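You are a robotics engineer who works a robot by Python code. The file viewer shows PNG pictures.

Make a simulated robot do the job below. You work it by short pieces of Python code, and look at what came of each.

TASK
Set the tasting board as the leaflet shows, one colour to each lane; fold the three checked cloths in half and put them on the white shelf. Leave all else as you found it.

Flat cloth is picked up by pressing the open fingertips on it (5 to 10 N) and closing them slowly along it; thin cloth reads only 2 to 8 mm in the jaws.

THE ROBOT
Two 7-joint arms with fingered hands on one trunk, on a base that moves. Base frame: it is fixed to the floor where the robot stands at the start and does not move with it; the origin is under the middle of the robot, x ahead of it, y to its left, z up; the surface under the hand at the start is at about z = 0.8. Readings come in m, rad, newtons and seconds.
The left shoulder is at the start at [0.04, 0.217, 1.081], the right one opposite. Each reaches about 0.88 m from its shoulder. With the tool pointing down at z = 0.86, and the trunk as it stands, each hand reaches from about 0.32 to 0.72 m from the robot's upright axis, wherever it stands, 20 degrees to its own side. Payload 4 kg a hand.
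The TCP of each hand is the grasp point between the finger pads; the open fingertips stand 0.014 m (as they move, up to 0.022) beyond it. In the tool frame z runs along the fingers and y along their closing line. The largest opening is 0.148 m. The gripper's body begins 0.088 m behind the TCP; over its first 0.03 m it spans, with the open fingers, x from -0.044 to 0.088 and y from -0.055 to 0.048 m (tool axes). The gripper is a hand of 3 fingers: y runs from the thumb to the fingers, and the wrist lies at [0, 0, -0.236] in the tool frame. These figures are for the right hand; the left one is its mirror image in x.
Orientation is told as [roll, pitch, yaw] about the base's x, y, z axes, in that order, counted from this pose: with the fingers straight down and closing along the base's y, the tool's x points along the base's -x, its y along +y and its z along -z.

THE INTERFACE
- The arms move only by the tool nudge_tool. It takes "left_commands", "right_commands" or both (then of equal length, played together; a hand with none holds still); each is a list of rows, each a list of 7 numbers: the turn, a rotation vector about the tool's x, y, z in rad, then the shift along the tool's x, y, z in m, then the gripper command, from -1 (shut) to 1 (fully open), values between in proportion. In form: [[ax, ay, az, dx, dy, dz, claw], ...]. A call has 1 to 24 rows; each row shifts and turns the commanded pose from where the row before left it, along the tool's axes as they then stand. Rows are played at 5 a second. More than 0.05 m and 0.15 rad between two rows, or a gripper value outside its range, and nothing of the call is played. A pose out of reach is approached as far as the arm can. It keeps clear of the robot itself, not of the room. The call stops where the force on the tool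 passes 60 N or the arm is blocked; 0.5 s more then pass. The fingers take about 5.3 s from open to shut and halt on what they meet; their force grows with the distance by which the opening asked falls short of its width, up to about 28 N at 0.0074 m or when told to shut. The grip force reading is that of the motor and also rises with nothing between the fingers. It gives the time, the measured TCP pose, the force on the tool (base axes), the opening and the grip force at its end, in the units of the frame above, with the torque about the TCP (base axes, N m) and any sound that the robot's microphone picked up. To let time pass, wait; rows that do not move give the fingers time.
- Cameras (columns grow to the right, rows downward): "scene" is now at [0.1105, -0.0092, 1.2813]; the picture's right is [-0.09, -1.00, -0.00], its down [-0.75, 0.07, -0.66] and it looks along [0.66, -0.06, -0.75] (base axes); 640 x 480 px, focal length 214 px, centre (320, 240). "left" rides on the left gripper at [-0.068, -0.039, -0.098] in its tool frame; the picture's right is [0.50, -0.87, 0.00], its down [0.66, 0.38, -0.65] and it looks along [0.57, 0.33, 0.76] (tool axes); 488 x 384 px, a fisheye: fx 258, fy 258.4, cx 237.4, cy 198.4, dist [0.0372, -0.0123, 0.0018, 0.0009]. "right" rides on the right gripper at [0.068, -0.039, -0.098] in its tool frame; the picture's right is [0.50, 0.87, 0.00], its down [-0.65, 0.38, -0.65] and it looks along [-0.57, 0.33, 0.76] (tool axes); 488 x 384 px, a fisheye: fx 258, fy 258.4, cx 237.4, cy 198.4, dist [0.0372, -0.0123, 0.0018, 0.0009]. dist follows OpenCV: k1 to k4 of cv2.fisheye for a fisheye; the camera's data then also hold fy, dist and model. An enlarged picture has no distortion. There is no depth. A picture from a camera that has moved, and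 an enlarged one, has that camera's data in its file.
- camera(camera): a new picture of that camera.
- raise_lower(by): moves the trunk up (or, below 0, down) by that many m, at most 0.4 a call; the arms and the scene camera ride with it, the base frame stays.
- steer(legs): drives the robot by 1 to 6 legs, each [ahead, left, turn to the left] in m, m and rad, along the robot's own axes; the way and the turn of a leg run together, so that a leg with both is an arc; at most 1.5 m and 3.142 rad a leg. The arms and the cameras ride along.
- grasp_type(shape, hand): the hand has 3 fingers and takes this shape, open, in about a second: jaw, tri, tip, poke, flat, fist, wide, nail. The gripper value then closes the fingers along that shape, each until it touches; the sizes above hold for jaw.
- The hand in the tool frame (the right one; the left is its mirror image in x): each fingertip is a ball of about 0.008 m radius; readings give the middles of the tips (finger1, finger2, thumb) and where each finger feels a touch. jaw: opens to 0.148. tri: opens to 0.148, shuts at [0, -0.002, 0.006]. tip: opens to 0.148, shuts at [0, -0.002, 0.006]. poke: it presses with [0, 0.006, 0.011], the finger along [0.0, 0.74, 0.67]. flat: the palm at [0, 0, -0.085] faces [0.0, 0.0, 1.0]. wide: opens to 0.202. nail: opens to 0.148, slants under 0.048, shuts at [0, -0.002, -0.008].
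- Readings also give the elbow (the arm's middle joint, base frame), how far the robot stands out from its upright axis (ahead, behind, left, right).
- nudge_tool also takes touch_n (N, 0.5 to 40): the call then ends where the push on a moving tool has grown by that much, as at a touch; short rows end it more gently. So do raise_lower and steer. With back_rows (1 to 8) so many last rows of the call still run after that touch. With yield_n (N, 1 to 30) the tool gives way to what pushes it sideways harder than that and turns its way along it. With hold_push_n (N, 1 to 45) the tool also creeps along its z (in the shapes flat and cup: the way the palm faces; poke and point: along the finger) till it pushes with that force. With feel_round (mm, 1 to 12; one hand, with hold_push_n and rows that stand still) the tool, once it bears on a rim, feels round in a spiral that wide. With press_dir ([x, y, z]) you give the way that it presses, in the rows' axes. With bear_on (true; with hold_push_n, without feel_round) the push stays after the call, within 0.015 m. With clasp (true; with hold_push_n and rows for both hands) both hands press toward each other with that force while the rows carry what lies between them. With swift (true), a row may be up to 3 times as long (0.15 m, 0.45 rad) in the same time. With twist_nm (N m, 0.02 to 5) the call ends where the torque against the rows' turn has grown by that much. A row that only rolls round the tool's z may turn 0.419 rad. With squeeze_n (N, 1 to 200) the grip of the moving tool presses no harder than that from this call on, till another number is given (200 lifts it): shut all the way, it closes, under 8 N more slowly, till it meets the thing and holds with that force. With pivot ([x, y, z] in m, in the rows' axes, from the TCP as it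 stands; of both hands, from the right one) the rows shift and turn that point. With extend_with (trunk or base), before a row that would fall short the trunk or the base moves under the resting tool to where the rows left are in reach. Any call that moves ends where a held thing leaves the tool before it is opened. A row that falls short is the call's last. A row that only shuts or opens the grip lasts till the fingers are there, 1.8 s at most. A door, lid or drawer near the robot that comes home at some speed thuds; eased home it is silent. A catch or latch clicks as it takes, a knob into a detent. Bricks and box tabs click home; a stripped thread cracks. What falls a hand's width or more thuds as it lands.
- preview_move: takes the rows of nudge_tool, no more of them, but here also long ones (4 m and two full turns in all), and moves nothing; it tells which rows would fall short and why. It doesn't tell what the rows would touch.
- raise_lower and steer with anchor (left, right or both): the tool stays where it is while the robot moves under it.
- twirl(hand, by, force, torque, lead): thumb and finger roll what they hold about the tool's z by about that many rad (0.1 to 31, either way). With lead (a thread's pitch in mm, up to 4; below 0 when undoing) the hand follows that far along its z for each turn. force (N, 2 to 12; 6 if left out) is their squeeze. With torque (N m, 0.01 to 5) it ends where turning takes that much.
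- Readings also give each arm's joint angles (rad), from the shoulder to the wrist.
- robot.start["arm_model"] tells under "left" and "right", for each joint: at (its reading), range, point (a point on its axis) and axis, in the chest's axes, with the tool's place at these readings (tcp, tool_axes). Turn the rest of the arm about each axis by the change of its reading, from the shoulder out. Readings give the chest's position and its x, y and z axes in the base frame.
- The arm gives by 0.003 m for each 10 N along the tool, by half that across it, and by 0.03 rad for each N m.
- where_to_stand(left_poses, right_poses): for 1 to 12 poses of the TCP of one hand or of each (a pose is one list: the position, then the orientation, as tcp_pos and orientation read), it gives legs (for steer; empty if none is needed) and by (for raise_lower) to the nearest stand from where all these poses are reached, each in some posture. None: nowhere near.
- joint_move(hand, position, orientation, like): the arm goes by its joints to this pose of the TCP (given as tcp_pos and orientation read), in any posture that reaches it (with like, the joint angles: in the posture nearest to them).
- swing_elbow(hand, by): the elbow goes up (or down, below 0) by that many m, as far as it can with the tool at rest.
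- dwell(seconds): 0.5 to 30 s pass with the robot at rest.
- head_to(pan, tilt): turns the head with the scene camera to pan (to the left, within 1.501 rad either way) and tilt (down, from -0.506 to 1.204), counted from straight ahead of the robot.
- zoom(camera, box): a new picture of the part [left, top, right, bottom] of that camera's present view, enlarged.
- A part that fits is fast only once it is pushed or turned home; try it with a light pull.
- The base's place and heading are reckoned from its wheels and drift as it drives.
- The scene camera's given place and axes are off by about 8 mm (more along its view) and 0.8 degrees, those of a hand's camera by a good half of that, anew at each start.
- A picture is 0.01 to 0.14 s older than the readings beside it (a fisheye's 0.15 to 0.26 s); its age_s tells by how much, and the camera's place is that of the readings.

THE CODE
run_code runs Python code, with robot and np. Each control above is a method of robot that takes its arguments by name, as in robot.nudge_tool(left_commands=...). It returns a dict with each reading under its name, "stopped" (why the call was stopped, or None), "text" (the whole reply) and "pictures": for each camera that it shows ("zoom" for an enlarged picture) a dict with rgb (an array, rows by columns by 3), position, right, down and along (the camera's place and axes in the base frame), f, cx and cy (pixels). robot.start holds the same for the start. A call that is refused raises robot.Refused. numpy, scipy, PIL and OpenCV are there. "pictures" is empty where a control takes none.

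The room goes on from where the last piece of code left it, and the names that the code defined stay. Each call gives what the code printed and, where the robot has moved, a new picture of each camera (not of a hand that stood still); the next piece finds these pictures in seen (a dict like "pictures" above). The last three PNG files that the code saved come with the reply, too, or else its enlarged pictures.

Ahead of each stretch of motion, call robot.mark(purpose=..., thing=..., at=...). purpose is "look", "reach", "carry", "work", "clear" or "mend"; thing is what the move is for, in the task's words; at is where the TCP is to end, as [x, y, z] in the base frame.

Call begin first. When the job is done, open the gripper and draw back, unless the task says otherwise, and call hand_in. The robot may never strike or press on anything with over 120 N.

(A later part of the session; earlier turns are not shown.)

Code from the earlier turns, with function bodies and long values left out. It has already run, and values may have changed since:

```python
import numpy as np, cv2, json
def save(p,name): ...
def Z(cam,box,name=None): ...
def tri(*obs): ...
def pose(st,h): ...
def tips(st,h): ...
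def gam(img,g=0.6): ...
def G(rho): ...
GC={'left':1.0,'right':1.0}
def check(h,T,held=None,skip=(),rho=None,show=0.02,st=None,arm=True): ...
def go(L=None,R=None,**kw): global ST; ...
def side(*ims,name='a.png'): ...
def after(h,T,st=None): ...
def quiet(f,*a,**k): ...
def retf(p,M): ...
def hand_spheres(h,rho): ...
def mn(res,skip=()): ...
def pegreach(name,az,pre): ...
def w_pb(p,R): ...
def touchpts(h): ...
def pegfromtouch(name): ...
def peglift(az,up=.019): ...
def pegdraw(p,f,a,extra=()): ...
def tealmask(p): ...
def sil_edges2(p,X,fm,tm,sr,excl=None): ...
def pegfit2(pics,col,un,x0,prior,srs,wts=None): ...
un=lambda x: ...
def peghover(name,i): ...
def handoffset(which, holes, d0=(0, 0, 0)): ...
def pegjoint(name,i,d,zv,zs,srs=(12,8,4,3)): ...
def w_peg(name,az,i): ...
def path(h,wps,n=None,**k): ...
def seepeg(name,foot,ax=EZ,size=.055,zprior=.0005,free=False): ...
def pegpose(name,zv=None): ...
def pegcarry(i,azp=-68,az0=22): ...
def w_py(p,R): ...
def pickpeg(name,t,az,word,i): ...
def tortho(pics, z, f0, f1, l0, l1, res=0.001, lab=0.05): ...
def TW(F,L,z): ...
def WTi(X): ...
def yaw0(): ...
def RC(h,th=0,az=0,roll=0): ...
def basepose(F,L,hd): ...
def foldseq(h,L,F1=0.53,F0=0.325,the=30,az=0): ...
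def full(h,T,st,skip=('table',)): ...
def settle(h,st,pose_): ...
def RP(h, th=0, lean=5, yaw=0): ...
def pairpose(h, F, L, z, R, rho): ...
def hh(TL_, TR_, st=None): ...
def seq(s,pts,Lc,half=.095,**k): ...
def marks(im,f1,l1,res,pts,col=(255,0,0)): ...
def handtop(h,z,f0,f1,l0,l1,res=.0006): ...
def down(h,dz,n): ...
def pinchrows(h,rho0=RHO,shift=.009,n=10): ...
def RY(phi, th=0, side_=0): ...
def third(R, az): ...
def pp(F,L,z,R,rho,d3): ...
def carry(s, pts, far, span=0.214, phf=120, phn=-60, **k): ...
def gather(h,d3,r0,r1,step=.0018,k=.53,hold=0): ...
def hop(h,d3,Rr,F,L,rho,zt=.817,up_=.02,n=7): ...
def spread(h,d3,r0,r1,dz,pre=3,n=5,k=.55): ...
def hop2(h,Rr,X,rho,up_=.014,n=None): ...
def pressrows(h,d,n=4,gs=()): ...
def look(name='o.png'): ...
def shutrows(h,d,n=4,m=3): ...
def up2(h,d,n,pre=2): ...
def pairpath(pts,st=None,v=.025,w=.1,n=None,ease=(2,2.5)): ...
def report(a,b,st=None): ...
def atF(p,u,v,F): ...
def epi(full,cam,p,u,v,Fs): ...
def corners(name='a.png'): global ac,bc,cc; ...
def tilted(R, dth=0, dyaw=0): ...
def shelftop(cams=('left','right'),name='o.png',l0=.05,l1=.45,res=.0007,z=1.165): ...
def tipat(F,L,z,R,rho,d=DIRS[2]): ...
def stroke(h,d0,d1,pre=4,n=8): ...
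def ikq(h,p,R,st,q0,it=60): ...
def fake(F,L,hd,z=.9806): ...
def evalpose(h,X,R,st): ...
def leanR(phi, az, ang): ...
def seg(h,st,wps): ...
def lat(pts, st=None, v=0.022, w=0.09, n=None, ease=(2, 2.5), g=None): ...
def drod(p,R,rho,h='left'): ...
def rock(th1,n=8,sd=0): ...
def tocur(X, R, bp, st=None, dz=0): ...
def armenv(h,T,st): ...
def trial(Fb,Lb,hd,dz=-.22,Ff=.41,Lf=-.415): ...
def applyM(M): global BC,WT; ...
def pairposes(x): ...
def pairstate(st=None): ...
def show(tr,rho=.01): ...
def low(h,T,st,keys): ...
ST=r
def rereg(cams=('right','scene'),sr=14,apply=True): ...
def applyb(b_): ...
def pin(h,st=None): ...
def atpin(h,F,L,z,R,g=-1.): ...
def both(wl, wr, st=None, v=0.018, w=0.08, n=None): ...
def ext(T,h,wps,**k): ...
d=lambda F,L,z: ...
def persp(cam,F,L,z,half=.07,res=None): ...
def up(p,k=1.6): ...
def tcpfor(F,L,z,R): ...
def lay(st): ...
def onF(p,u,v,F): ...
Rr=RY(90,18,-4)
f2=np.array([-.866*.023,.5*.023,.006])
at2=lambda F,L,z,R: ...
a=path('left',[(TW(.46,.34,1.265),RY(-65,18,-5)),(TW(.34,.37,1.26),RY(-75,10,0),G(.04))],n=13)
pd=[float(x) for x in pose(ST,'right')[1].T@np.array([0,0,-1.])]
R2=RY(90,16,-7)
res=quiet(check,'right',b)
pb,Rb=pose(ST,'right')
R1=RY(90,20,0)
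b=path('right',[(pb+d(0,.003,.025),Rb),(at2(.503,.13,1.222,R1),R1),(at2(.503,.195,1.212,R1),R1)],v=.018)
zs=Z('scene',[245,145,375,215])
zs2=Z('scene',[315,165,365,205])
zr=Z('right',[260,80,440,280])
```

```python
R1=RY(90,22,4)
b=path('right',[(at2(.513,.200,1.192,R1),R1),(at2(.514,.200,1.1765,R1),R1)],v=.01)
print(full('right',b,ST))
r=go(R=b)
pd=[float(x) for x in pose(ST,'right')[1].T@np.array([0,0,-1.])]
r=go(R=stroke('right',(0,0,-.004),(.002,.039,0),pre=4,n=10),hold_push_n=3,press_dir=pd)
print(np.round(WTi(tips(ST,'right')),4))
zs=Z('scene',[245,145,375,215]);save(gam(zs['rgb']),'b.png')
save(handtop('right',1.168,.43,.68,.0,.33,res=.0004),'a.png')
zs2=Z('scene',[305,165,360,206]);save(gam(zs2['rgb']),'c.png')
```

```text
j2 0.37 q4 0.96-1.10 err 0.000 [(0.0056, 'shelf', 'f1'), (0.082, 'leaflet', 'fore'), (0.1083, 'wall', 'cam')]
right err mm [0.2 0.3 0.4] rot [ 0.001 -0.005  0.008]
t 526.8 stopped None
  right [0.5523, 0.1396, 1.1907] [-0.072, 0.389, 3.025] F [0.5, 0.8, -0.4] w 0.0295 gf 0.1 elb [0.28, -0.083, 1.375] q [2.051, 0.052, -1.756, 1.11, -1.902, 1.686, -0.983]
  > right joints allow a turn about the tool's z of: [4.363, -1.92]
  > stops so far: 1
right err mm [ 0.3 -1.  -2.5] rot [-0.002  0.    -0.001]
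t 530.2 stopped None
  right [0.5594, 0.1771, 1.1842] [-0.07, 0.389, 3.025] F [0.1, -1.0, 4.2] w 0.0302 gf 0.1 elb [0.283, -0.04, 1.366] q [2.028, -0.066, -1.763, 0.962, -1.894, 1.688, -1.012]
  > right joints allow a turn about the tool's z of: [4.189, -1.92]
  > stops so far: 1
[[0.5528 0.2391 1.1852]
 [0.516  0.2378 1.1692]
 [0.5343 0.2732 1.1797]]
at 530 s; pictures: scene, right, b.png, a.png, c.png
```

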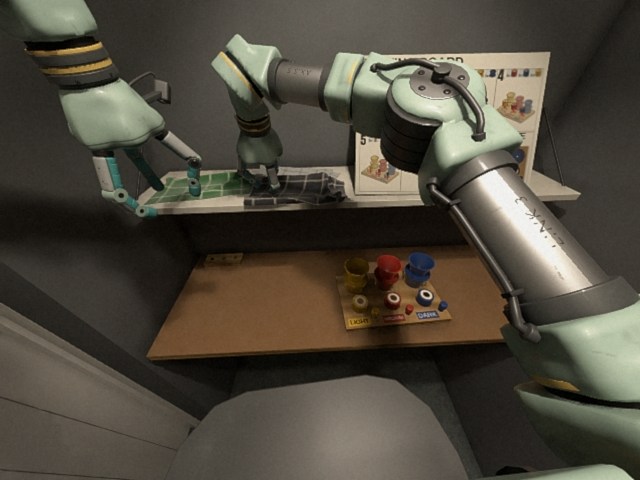

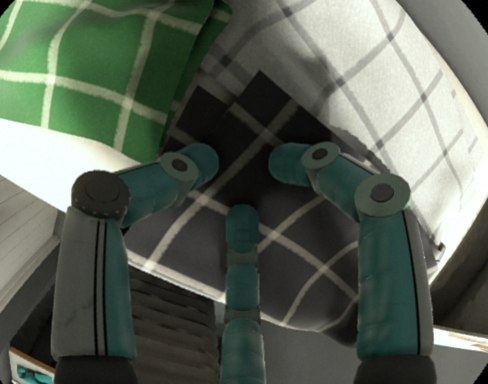

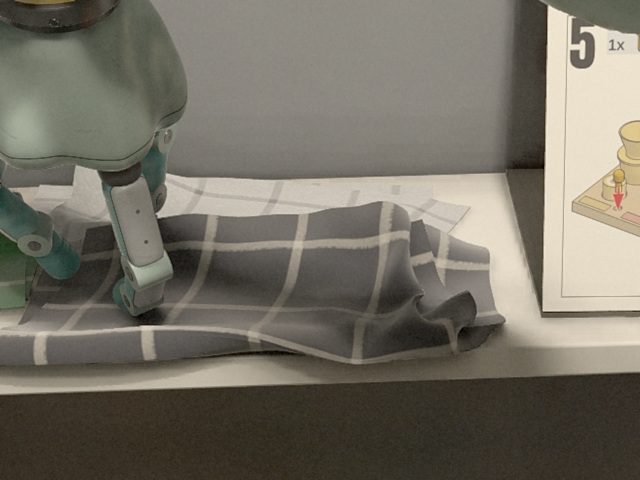

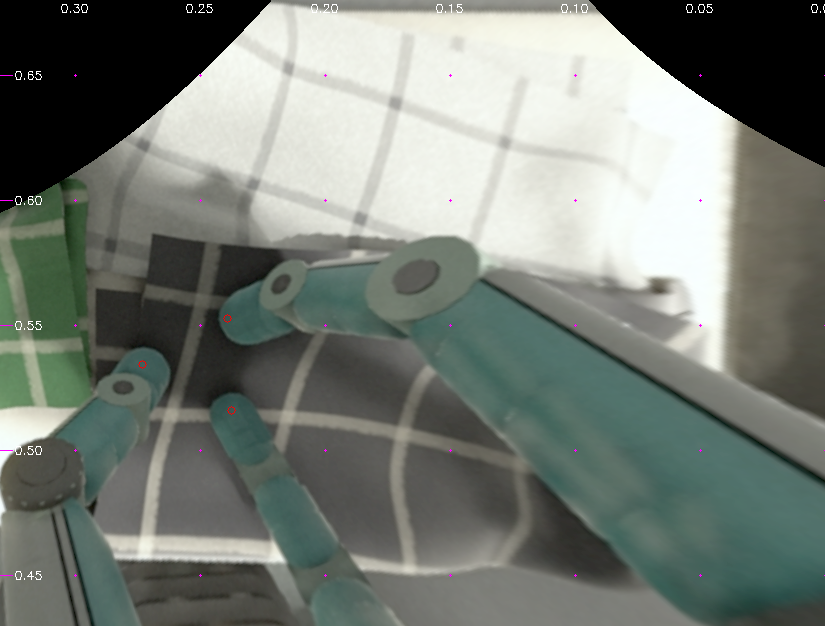

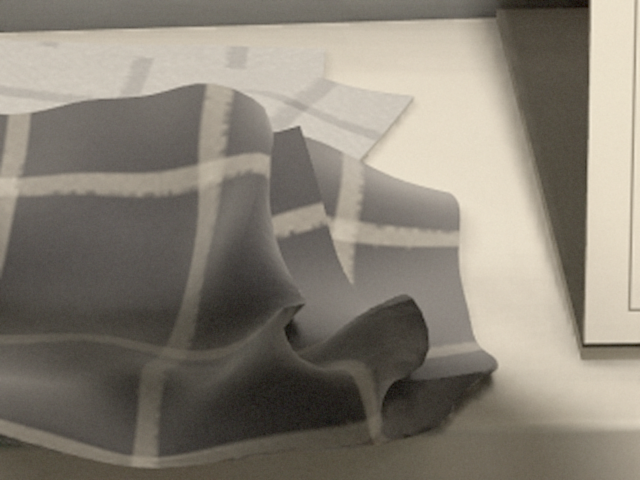

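```python
pb,Rb=pose(ST,'right');R1=RY(90,16,-8)
b=path('right',[(pb+d(0,-.003,.03),Rb),(TW(.53,.19,1.238),RY(90,19,-2)),(TW(.532,.112,1.24),R1,G(.026))],v=.02)
print(full('right',b,ST))
robot.mark(purpose='mend',thing='dark checked cloth',at=[round(float(x),3) for x in TW(.535,.11,1.195)])
r=go(R=b)
print(np.round(WTi(tips(ST,'right')),4))
pR_=persp('right',.52,.10,1.18,.085);pS_=persp('scene',.51,.10,1.18,.08)
save(up(pR_,1.8),'a.png');save(up(pS_),'b.png')
save(handtop('right',1.175,.43,.68,.0,.33,res=.0004),'c.png')
```

```text
j2 0.30 q4 0.82-0.96 err 0.000 [(-0.0006, 'shelf', 'f1'), (0.0593, 'leaflet', 'fore'), (0.0902, 'wall', 'cam')]
right err mm [-0.4  1.3 -2.3] rot [ 0.006  0.002 -0.   ]
t 532.9 stopped None
  right [0.5415, 0.042, 1.2377] [0.134, 0.277, 3.016] F [0.5, 0.5, -0.2] w 0.0349 gf 0.1 elb [0.259, -0.088, 1.412] q [2.183, 0.065, -1.948, 0.937, -1.845, 1.974, -1.354]
  > right joints allow a turn about the tool's z of: [4.538, -1.571]
  > stops so far: 1
[[0.5542 0.0993 1.2394]
 [0.5116 0.0995 1.2277]
 [0.5346 0.1382 1.2287]]
at 533 s; pictures: scene, right, a.png, b.png, c.png
```

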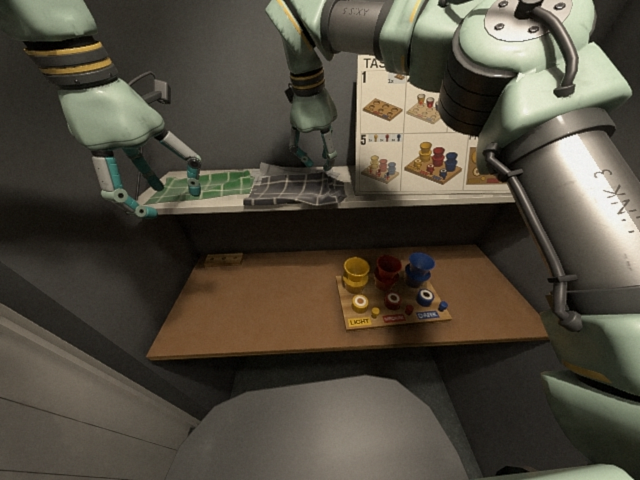

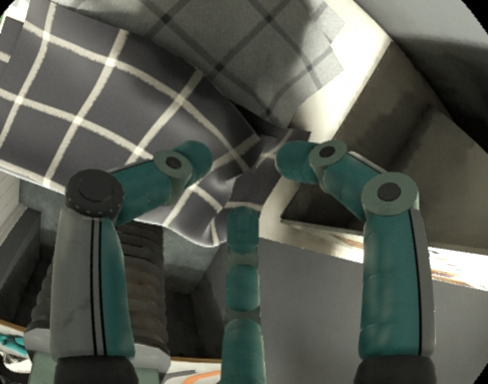

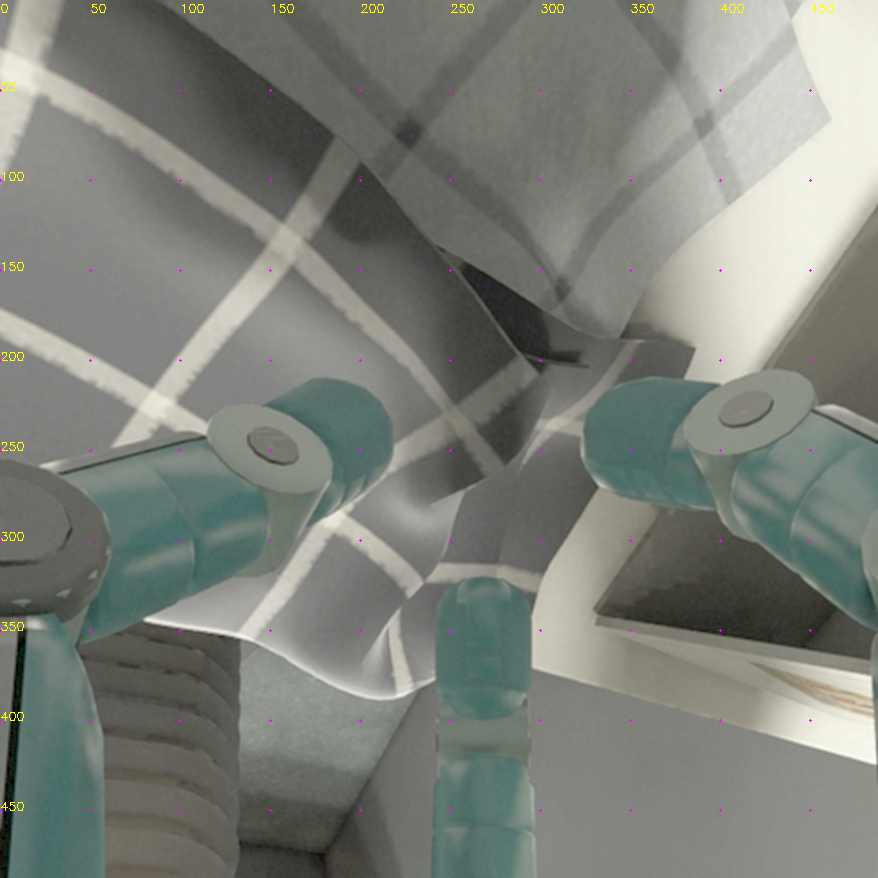

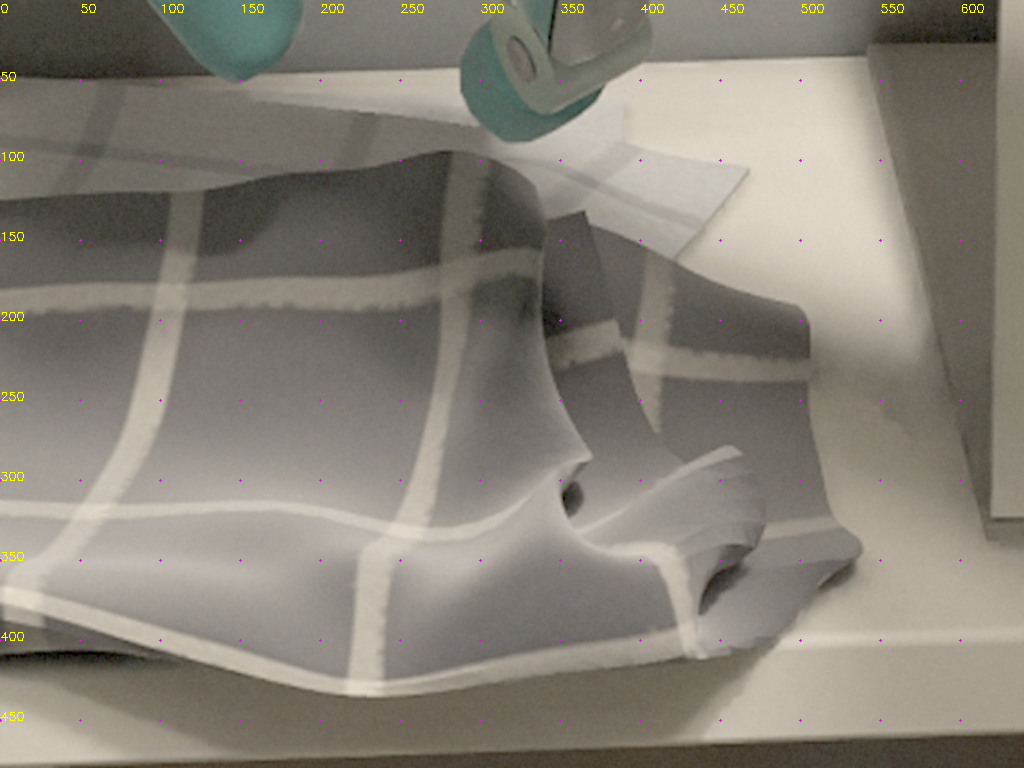

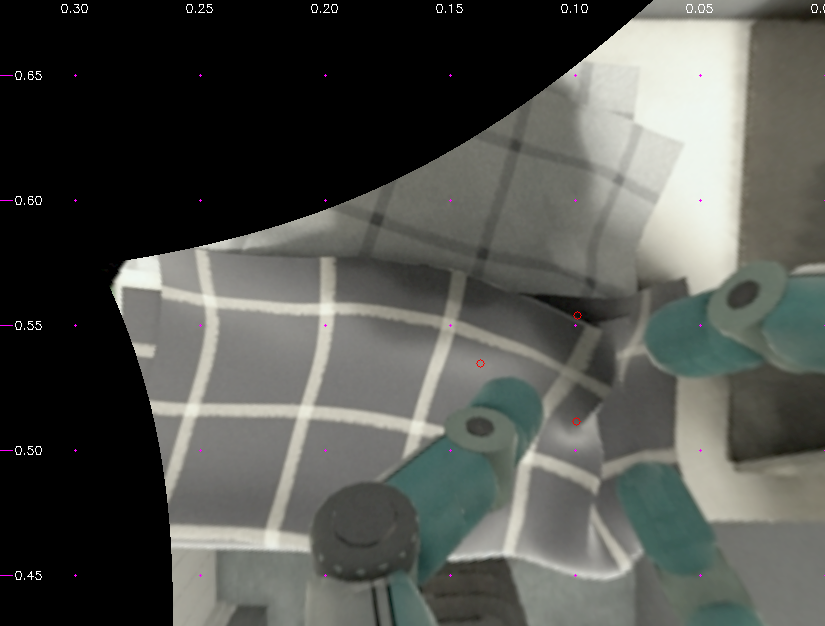

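```python
for nm,obs in {'u75 v100':[(pR_,250,225),(pS_,285,178)],'hem u75':[(pR_,292,203),(pS_,292,96)],'extreme v100':[(pR_,278,262),(pS_,337,165)],'u75 v50':[(pR_,185,290),(pS_,250,333)],'peak v50':[(pR_,233,330),(pS_,368,285)],'corner':[(pR_,327,203),(pS_,364,133)],'u125 v100':[(pR_,160,137),(pS_,107,187)],'fold u75':[(pR_,139,353),(pS_,230,428)],'fold u25':[(pR_,225,384),(pS_,430,397)],'bottom corner':[(pR_,386,194),(pS_,505,193)],'bottom x':[(pR_,318,238),(pS_,405,225)]}.items():
    X,e=tri(*obs);print(nm,np.round(WTi(X),4),e)
```

```text
u75 v100 [0.5353 0.1075 1.1846] [0.0005, 0.0005]
hem u75 [0.5516 0.1037 1.1994] [0.0005, 0.0005]
extreme v100 [0.5276 0.094  1.1915] [0.0007, 0.0007]
u75 v50 [0.4919 0.1168 1.1657] [0.0014, 0.0014]
peak v50 [0.4865 0.0907 1.1796] [0.0003, 0.0003]
corner [0.5558 0.0851 1.1873] [0.0004, 0.0004]
u125 v100 [0.5499 0.1509 1.1774] [0.001, 0.001]
fold u75 [0.4513 0.1236 1.1636] [0.0011, 0.0011]
fold u25 [0.4505 0.0781 1.1707] [0.0015, 0.0015]
bottom corner [0.5689 0.0462 1.1629] [0.0005, 0.0005]
bottom x [0.5388 0.0739 1.1707] [0.0025, 0.0025]
at 533 s; pictures: none, as the robot has not moved
```

```python
Rr=RY(150,13,-8)
b=path('right',[(tcpfor(.520,.102,1.222,Rr),Rr,G(.024)),(tcpfor(.516,.098,1.1845,Rr),Rr,G(.024))],v=.012,w=.12)
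print(full('right',b,ST));res=quiet(check,'right',b);print(res['leaflet']);assert res['leaflet'][0]>.012
r=go(R=b)
print(np.round(WTi(tips(ST,'right')),4))
zs2=Z('scene',[300,160,360,205]);zr=Z('right',[140,70,340,270]);side(gam(zs2['rgb']),gam(zr['rgb']),name='a.png')
```

```text
j2 0.47 q4 0.93-1.14 err 0.000 [(0.0087, 'shelf', 'f2'), (0.0268, 'leaflet', 'f1'), (0.0905, 'wall', 'cam')]
(0.0252, 'f1', 15)
right err mm [-0.1 -0.2 -0. ] rot [-0.007 -0.001 -0.001]
t 536.2 stopped None
  right [0.5227, 0.0298, 1.1917] [0.271, -0.01, -2.236] F [0.1, 0.3, -0.2] w 0.0317 gf 0.0 elb [0.261, -0.117, 1.406] q [2.166, 0.143, -1.99, 1.141, -1.78, 1.874, -2.253]
  > right joints allow a turn about the tool's z of: [5.585, -0.698]
  > stops so far: 1
[[0.5366 0.1096 1.1887]
 [0.5152 0.0748 1.1888]
 [0.4952 0.1097 1.1796]]
at 536 s; pictures: scene, right, a.png
```

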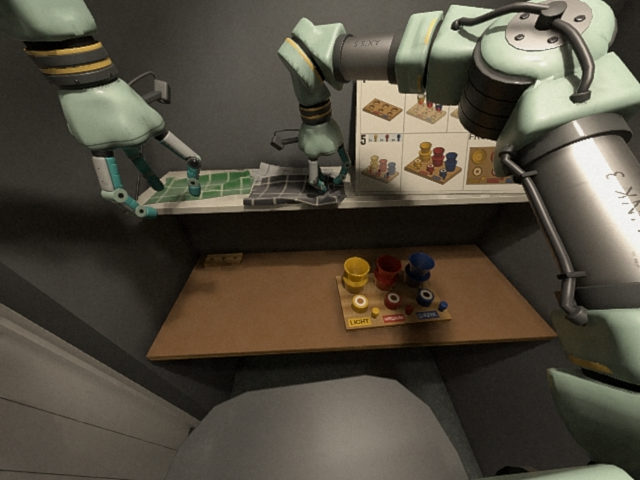

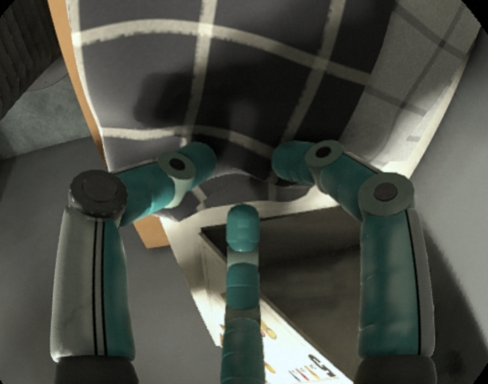

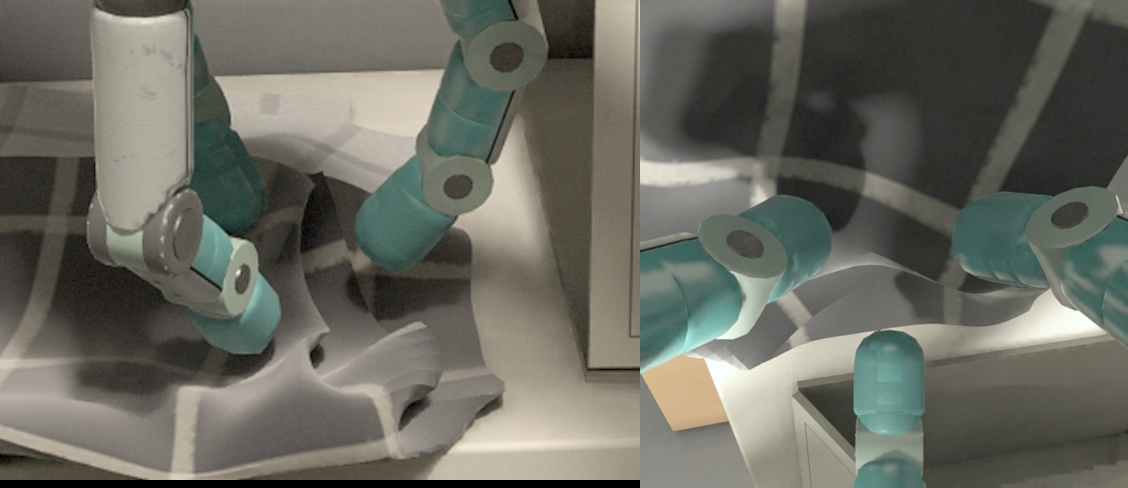

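```python
pb,Rb=pose(ST,'right')
b=[(pb,Rb,GC['right'])]+[(pb+d(0,0,-.003),Rb,GC['right'])]+[(pb+d(0,0,-.0045),Rb,-1.)]*8
r=go(R=b,squeeze_n=8)
print(np.round(WTi(tips(ST,'right')),4))
z1=Z('scene',[300,160,360,205])
R2=RY(150,13,-17)
b=path('right',[(tcpfor(.517,.096,1.198,Rb),Rb),(tcpfor(.52,.09,1.214,R2),R2)],v=.007)
print(full('right',b,ST))
r=go(R=b)
zs2=Z('scene',[285,145,365,205]);side(gam(z1['rgb']),gam(zs2['rgb']),name='a.png')
zs=Z('scene',[235,140,375,215]);save(gam(zs['rgb']),'b.png')
```

```text
right err mm [-0.3  0.  -0.1] rot [0. 0. 0.]
t 538.2 stopped None
  right [0.5224, 0.0298, 1.1871] [0.271, -0.01, -2.236] F [0.3, 0.4, 0.1] w 0.0 gf 7.6 elb [0.262, -0.119, 1.404] q [2.159, 0.147, -1.988, 1.154, -1.782, 1.866, -2.239]
  > left_mean force: [0.32, 0.22, 0.39]
  > right_mean force: [0.47, 0.38, -0.03]
  > right joints allow a turn about the tool's z of: [5.585, -0.698]
  > stops so far: 1
[[0.5206 0.0996 1.1802]
 [0.517  0.0915 1.1801]
 [0.511  0.1008 1.1788]]
j2 0.41 q4 0.96-1.15 err 0.000 [(0.004, 'shelf', 'f2'), (0.0252, 'leaflet', 'f1'), (0.1166, 'wall', 'f0')]
right err mm [ 0.9 -0.2  0.3] rot [ 0.01   0.001 -0.001]
t 540.3 stopped None
  right [0.5269, 0.0225, 1.2213] [0.34, -0.127, -2.276] F [0.2, -0.1, -0.2] w 0.0 gf 3.5 elb [0.255, -0.071, 1.418] q [2.217, 0.014, -2.114, 0.953, -1.794, 2.026, -2.442]
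  > right joints allow a turn about the tool's z of: [5.76, -0.524]
  > stops so far: 1
at 542 s; pictures: scene, right, a.png, b.png
```

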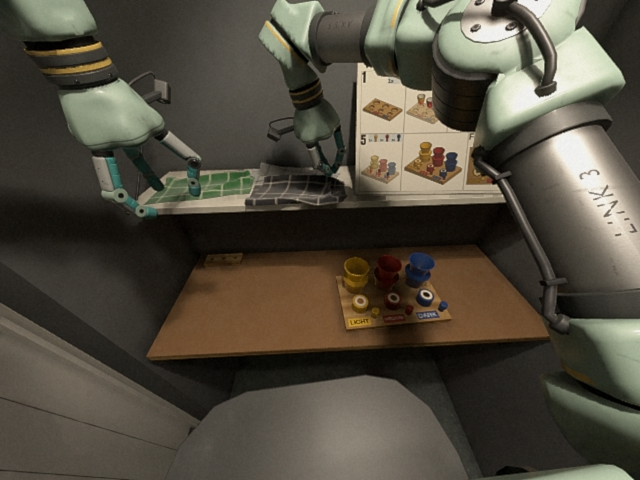

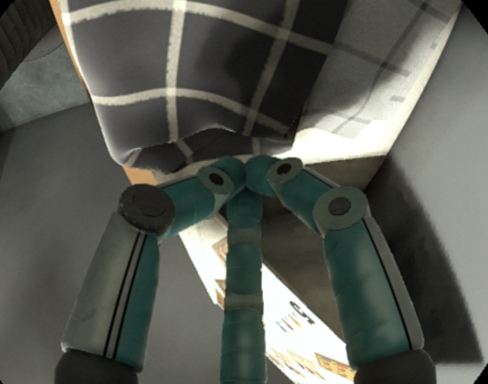

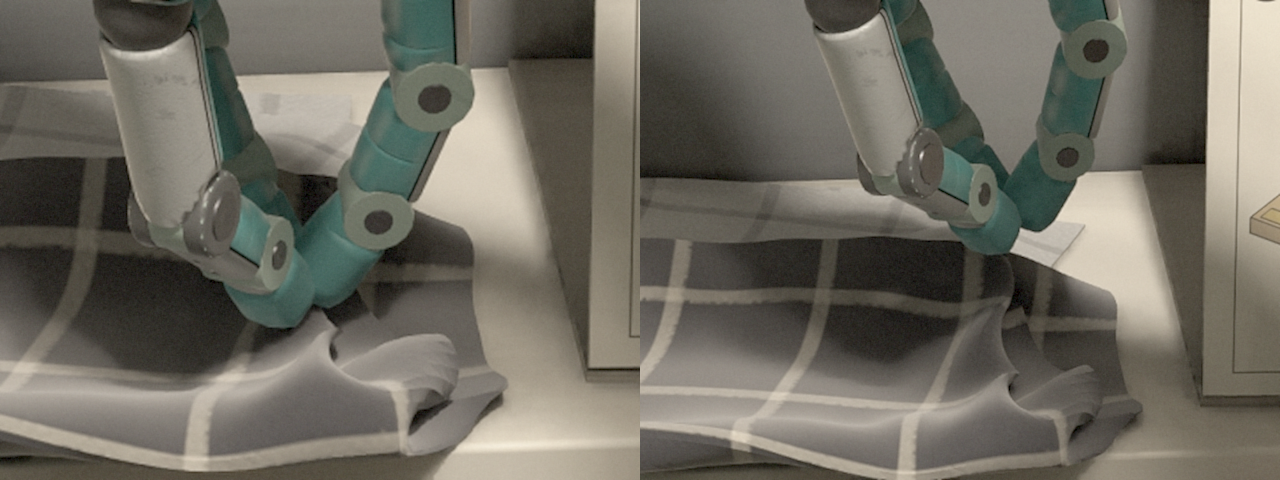

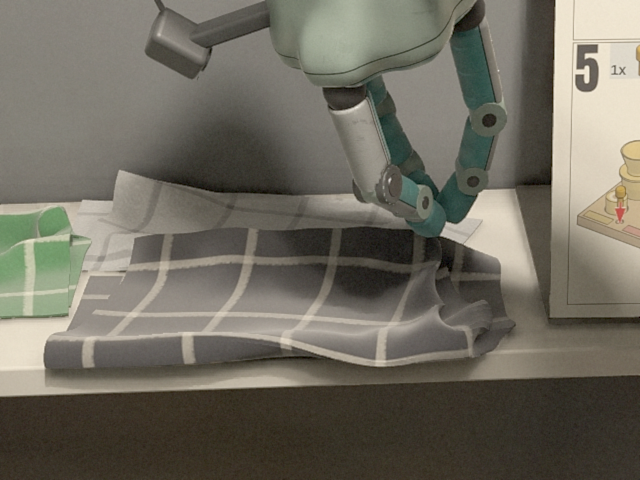

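```python
Rl=RY(-35,28,-20);Rr=RY(85,12,-5)
a=path('left',[(TW(.44,.31,1.25),RY(-55,20,-10),G(.025)),(tcpfor(.505,.235,1.21,Rl),Rl,G(.012)),(tcpfor(.508,.228,1.181,Rl),Rl,G(.012))],v=.022,gs=.1)
b=path('right',[(tcpfor(.523,.115,1.215,RY(115,12,-10)),RY(115,12,-10),G(.011)),(tcpfor(.523,.138,1.20,Rr),Rr,G(.012)),(tcpfor(.523,.140,1.183,Rr),Rr,G(.012))],n=len(a)-1)
report(a,b)
s1=after('right',b,after('left',a));R2=RY(85,12,-11)
b2=path('right',[(tcpfor(.523,.13,1.1795,Rr),Rr),(tcpfor(.523,.072,1.1795,R2),R2)],start=b[-1],v=.007);report([a[-1]]*len(b2),b2,s1)
pR_=persp('right',.52,.10,1.18,.085);pS_=persp('scene',.51,.10,1.18,.08)
save(up(pR_,1.8),'a.png');save(up(pS_),'b.png')
```

```text
14 rows; L j1 0.49 q4 1.51-1.76 err 0.000 [(0.0043, 'shelf', 'f1'), (0.0373, 'lwall', 'elbow'), (0.1341, 'wall', 'cam')] 
   R j2 0.41 q4 0.88-0.98 err 0.000 [(0.0094, 'shelf', 'f1'), (0.0275, 'leaflet', 'f1'), (0.0901, 'wall', 'cam')] 
   hands (0.002, 'f2', 'f2', 14) max step [0.024, 0.079, 0.012, 0.102]
12 rows; L j3 0.84 q4 1.58-1.58 err 0.000 [(0.0043, 'shelf', 'f1'), (0.0373, 'lwall', 'elbow'), (0.1341, 'wall', 'cam')] 
   R j2 0.46 q4 0.98-1.11 err 0.000 [(0.0056, 'shelf', 'f2'), (0.026, 'leaflet', 'f0'), (0.089, 'wall', 'cam')] 
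   hands (0.002, 'f2', 'f2', 0) max step [0.0, 0.0, 0.007, 0.013]
at 545 s; pictures: a.png, b.png
```

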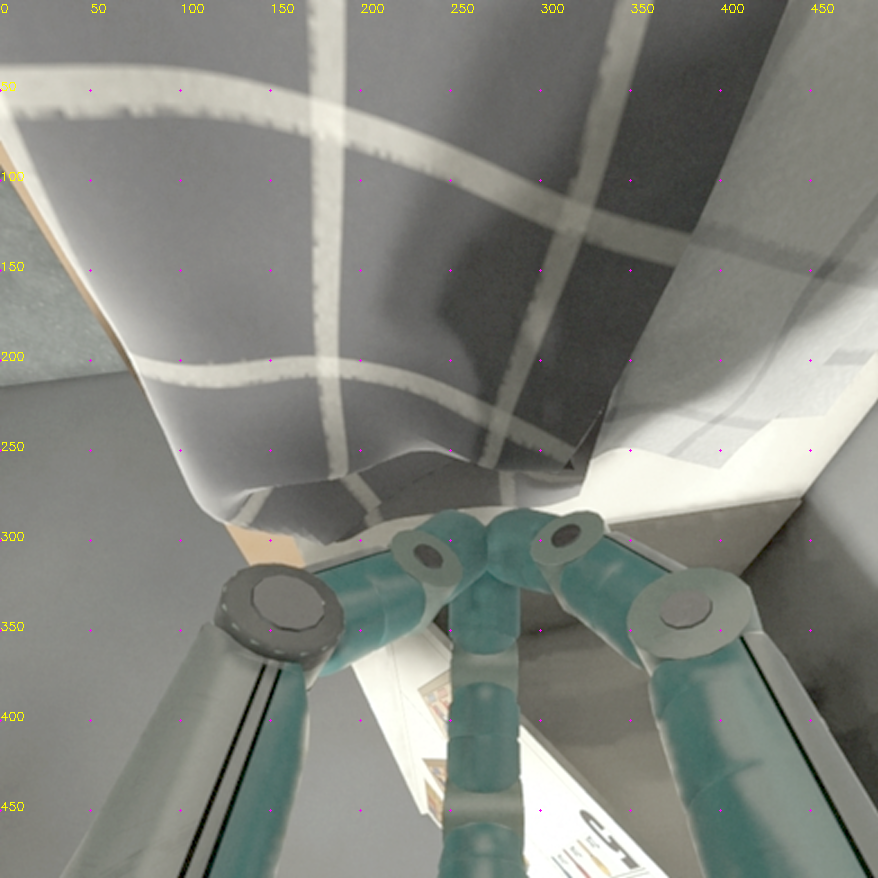

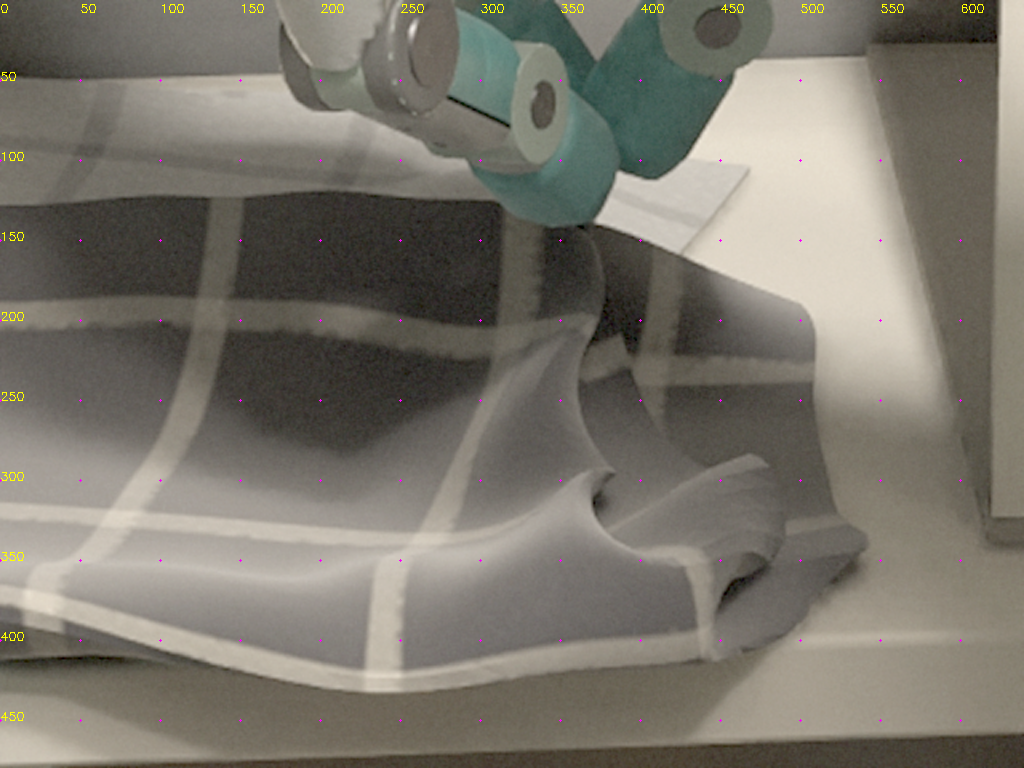

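```python
for nm,obs in {'flap top':[(pR_,182,302),(pS_,470,285)],'flap side':[(pR_,165,300),(pS_,490,320)],'fold u25':[(pR_,130,291),(pS_,440,405)],'u25 kink':[(pR_,149,272),(pS_,432,347)],'edge v50':[(pR_,208,283),(pS_,422,293)],'peak v50':[(pR_,188,265),(pS_,380,293)]}.items():
    X,e=tri(*obs);print(nm,np.round(WTi(X),4),e)
pR2=persp('right',.475,.07,1.18,.04);pS2=persp('scene',.475,.075,1.178,.045)
save(up(pR2,1.8),'a.png');save(up(pS2),'b.png')
```

```text
flap top [0.4792 0.0677 1.1822] [0.0004, 0.0004]
flap side [0.4698 0.0647 1.1773] [0.0013, 0.0013]
fold u25 [0.4517 0.0748 1.1696] [0.0032, 0.0032]
u25 kink [0.4667 0.0796 1.1713] [0.0031, 0.0031]
edge v50 [0.4945 0.0752 1.1749] [0.0023, 0.0023]
peak v50 [0.4876 0.088  1.1764] [0.0007, 0.0007]
at 545 s; pictures: a.png, b.png
```

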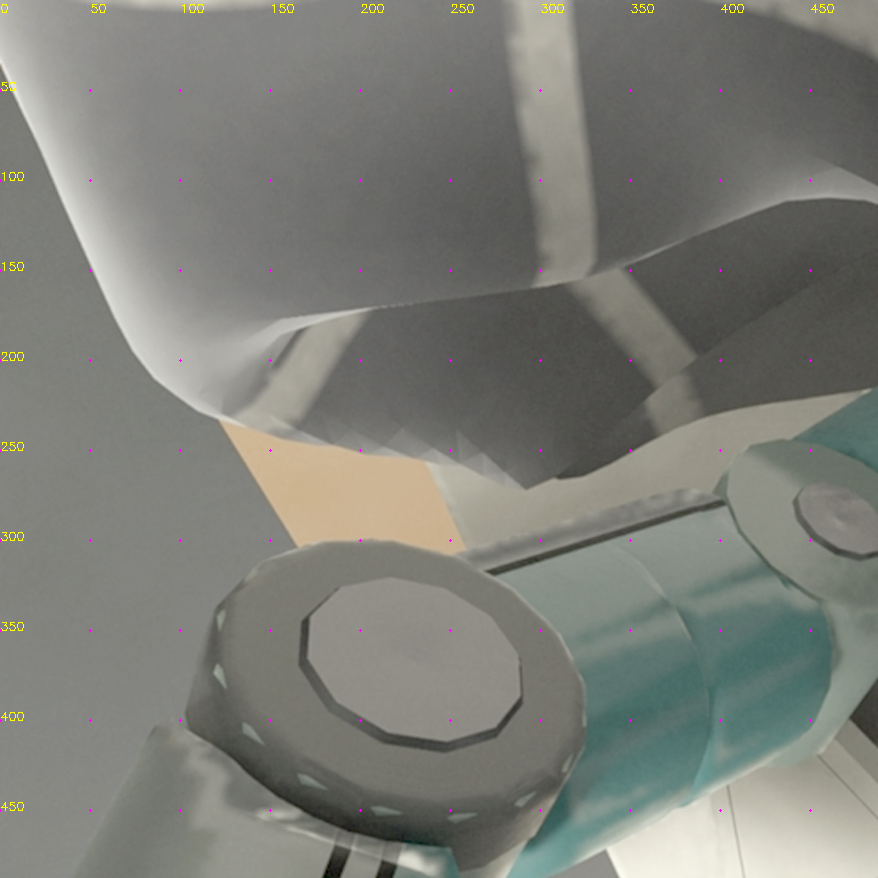

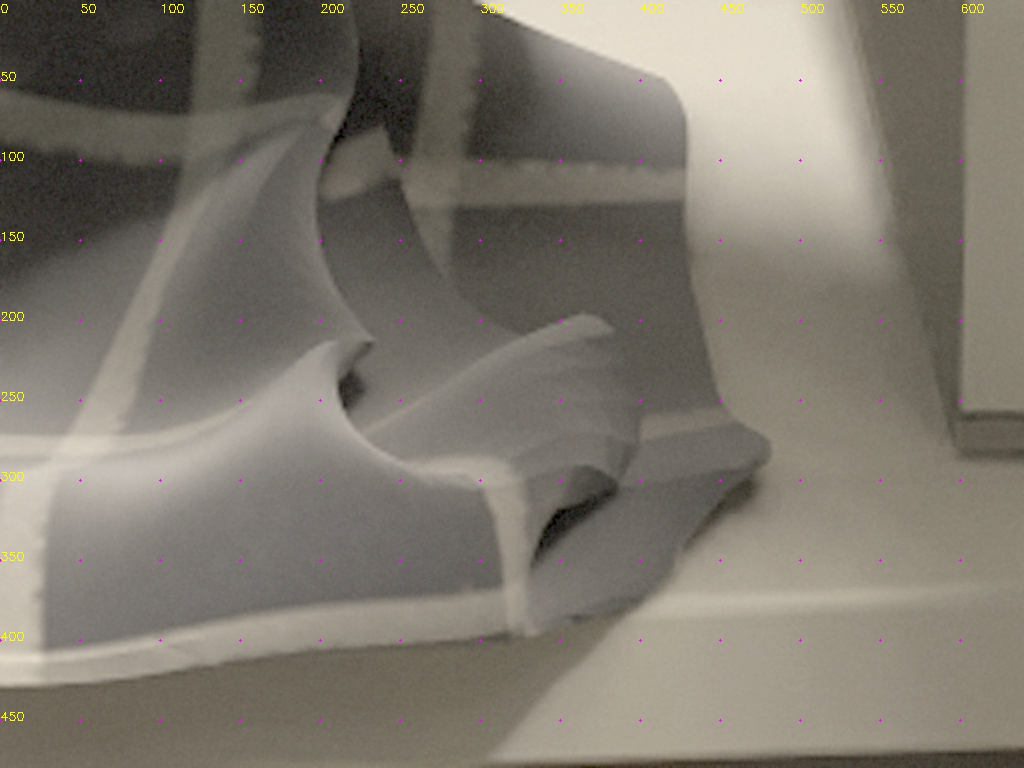

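```python
Rl=RY(-60,14,-4)
a=path('left',[(TW(.42,.32,1.25),RY(-66,12,-2),G(.03)),(tcpfor(.466,.268,1.213,Rl),Rl,G(.024))],v=.018)
b=path('right',[(TW(.49,.095,1.245),RY(125,13,-8),G(.015)),(TW(.36,.05,1.24),RY(75,10,20),G(.03))],n=len(a)+2,gs=.1)
a=path('left',[(TW(.42,.32,1.25),RY(-66,12,-2),G(.03)),(tcpfor(.466,.268,1.213,Rl),Rl,G(.024))],n=len(b)-1)
report(a,b);assert hh(a,b)[0]>.02
res=quiet(check,'right',b);print(res['leaflet']);assert res['leaflet'][0]>.012
robot.mark(purpose='mend',thing='dark checked cloth',at=[round(float(x),3) for x in TW(.466,.268,1.185)])
r=go(L=a,R=b)
print(np.round(WTi(tips(ST,'left')),4))
pL_=persp('left',.47,.26,1.18,.05);pS_=persp('scene',.475,.25,1.178,.07)
save(up(pL_,1.8),'a.png');save(up(pS_),'b.png')
zs=Z('scene',[235,140,375,215]);save(gam(zs['rgb']),'c.png')
```

```text
15 rows; L j1 0.49 q4 1.40-1.76 err 0.000 [(0.0401, 'shelf', 'f1'), (0.0758, 'lwall', 'elbow'), (0.1445, 'wall', 'cam')] 
   R j2 0.41 q4 0.95-1.87 err 0.000 [(0.0215, 'leaflet', 'f0'), (0.0371, 'shelf', 'f2'), (0.1156, 'wall', 'f0')] 
   hands (0.111, 'f2', 'f2', 9) max step [0.016, 0.023, 0.02, 0.114]
(0.0194, 'f0', 11)
left err mm [-0.4 -2.2 -0.1] rot [ 0.     0.008 -0.   ]
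right err mm [-0.3 -0.4 -0.8] rot [-0.009  0.005  0.001]
t 549.8 stopped None
  left [0.4936, 0.2022, 1.2202] [-0.18, -0.169, 0.407] F [0.0, 0.4, 0.1] w 0.0331 gf 0.0 elb [0.265, 0.446, 1.415] q [2.217, 0.368, -1.871, 1.393, -1.644, 1.723, -0.698]
  right [0.3633, 0.0, 1.2392] [-0.37, 0.079, 2.773] F [-0.2, 0.5, -0.3] w 0.0443 gf 0.1 elb [0.187, -0.307, 1.373] q [2.15, 0.721, -1.524, 1.869, -1.628, 1.759, -0.583]
  > left joints allow a turn about the tool's z of: [2.269, -3.665]
  > right joints allow a turn about the tool's z of: [3.665, -2.269]
  > stops so far: 1
[[0.4779 0.287  1.2152]
 [0.442  0.2658 1.2085]
 [0.477  0.2454 1.2178]]
at 550 s; pictures: scene, right, left, a.png, b.png, c.png
```

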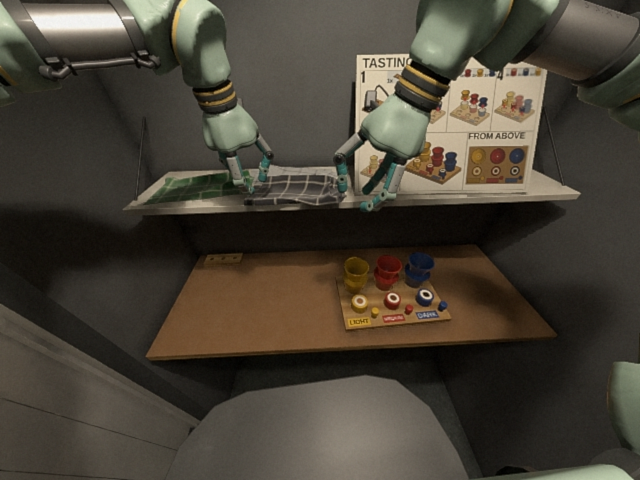

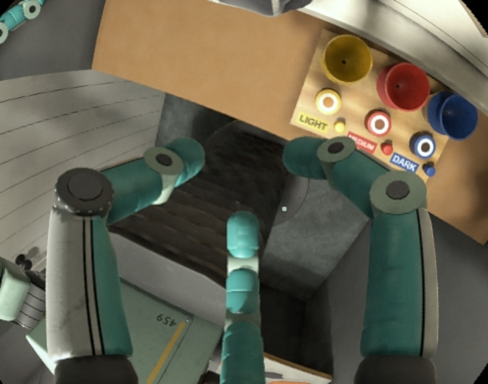

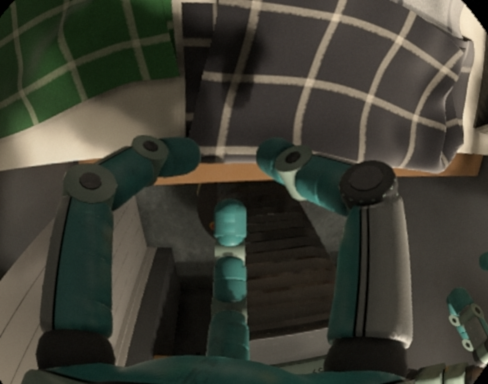

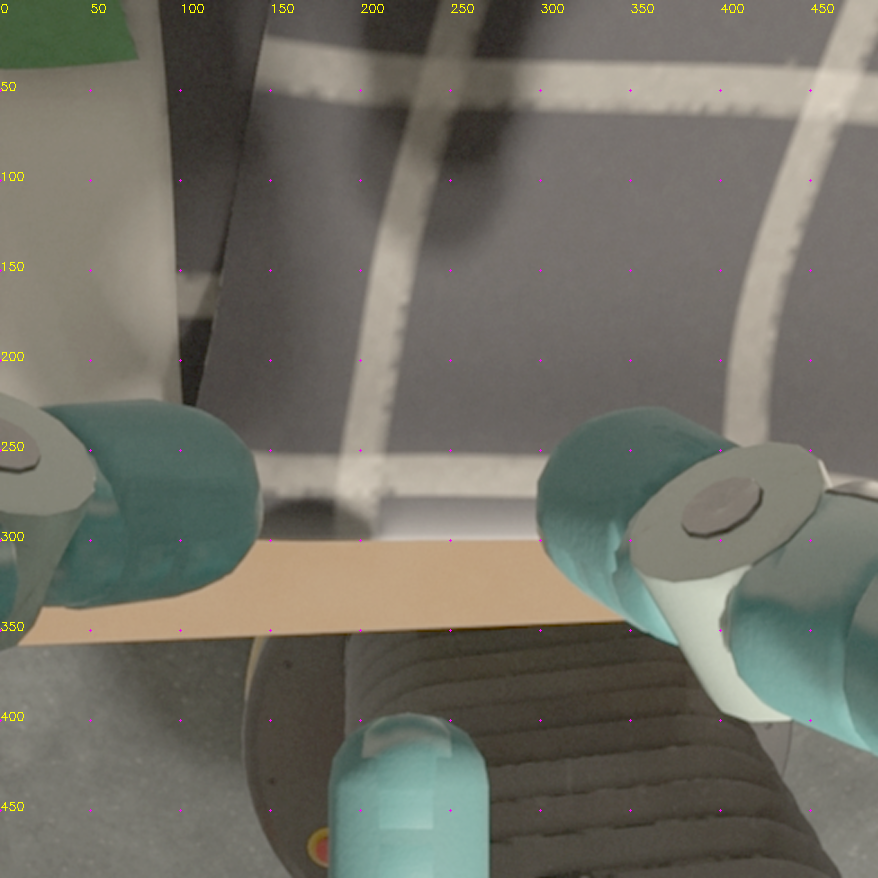

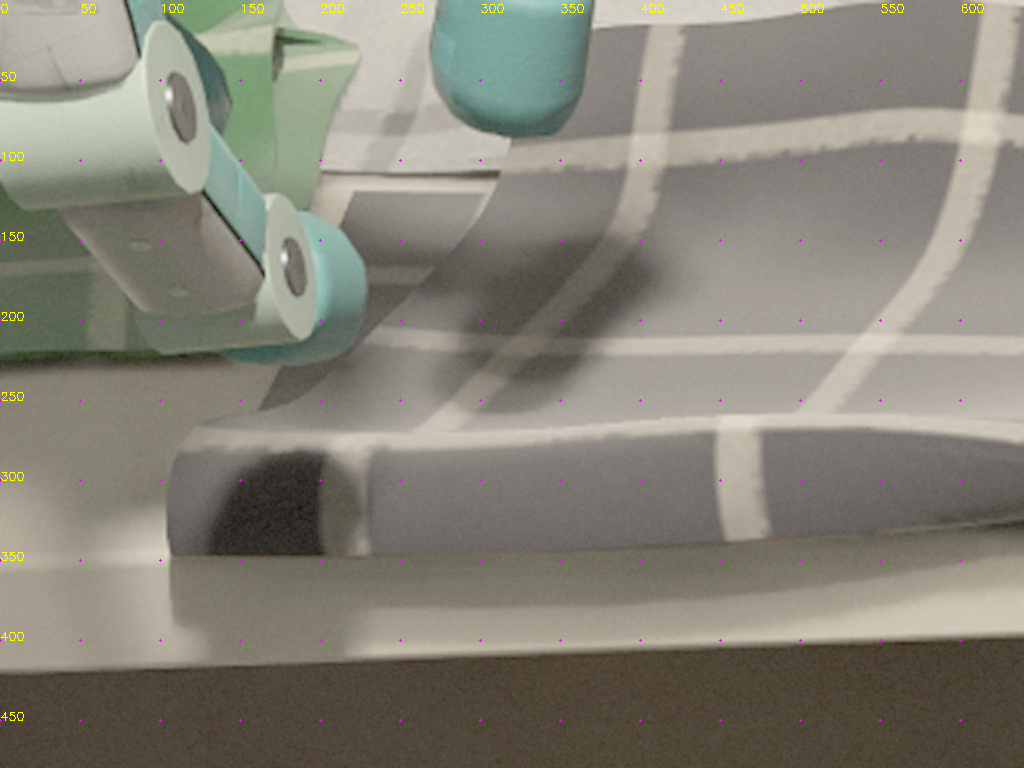

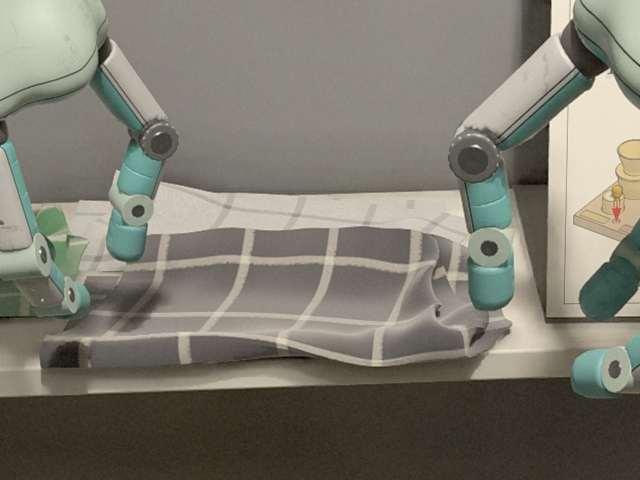

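```python
import inspect
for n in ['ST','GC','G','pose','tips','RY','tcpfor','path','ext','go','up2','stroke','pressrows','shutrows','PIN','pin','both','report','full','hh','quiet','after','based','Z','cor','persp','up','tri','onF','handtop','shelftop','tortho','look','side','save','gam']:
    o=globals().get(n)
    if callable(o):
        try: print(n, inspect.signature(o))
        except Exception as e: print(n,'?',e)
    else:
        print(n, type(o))
p=robot.camera(camera='scene')
print(p['text'][:1500])
```

```text
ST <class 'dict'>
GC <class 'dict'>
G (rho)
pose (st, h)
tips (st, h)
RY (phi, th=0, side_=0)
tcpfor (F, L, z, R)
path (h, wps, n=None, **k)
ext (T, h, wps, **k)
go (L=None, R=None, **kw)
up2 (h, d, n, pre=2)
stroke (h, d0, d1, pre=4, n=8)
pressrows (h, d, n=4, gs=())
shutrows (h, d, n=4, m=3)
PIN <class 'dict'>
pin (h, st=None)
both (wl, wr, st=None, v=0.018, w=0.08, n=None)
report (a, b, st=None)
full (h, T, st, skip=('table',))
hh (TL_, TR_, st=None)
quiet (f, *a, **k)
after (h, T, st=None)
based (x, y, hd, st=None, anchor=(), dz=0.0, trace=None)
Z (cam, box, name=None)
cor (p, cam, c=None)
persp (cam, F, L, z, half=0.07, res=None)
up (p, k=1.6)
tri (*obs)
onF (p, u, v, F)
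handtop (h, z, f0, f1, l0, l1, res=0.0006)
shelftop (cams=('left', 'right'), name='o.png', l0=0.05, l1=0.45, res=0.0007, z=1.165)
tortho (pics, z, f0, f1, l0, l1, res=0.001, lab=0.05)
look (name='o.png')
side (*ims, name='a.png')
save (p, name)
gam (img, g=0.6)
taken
at 550 s; pictures: none, as the robot has not moved
```

```python
from PIL import Image
ps=robot.camera(camera='scene')['pictures']['scene']
pl=robot.camera(camera='left')['pictures']['left']
pr=robot.camera(camera='right')['pictures']['right']
Image.fromarray(np.asarray(ps['rgb']).astype(np.uint8)).resize((1280,960),Image.LANCZOS).save('s.png')
Image.fromarray(np.asarray(pl['rgb']).astype(np.uint8)).resize((976,768),Image.LANCZOS).save('l.png')
Image.fromarray(np.asarray(pr['rgb']).astype(np.uint8)).resize((976,768),Image.LANCZOS).save('r.png')
```

```text
at 550 s; pictures: s.png, l.png, r.png
```

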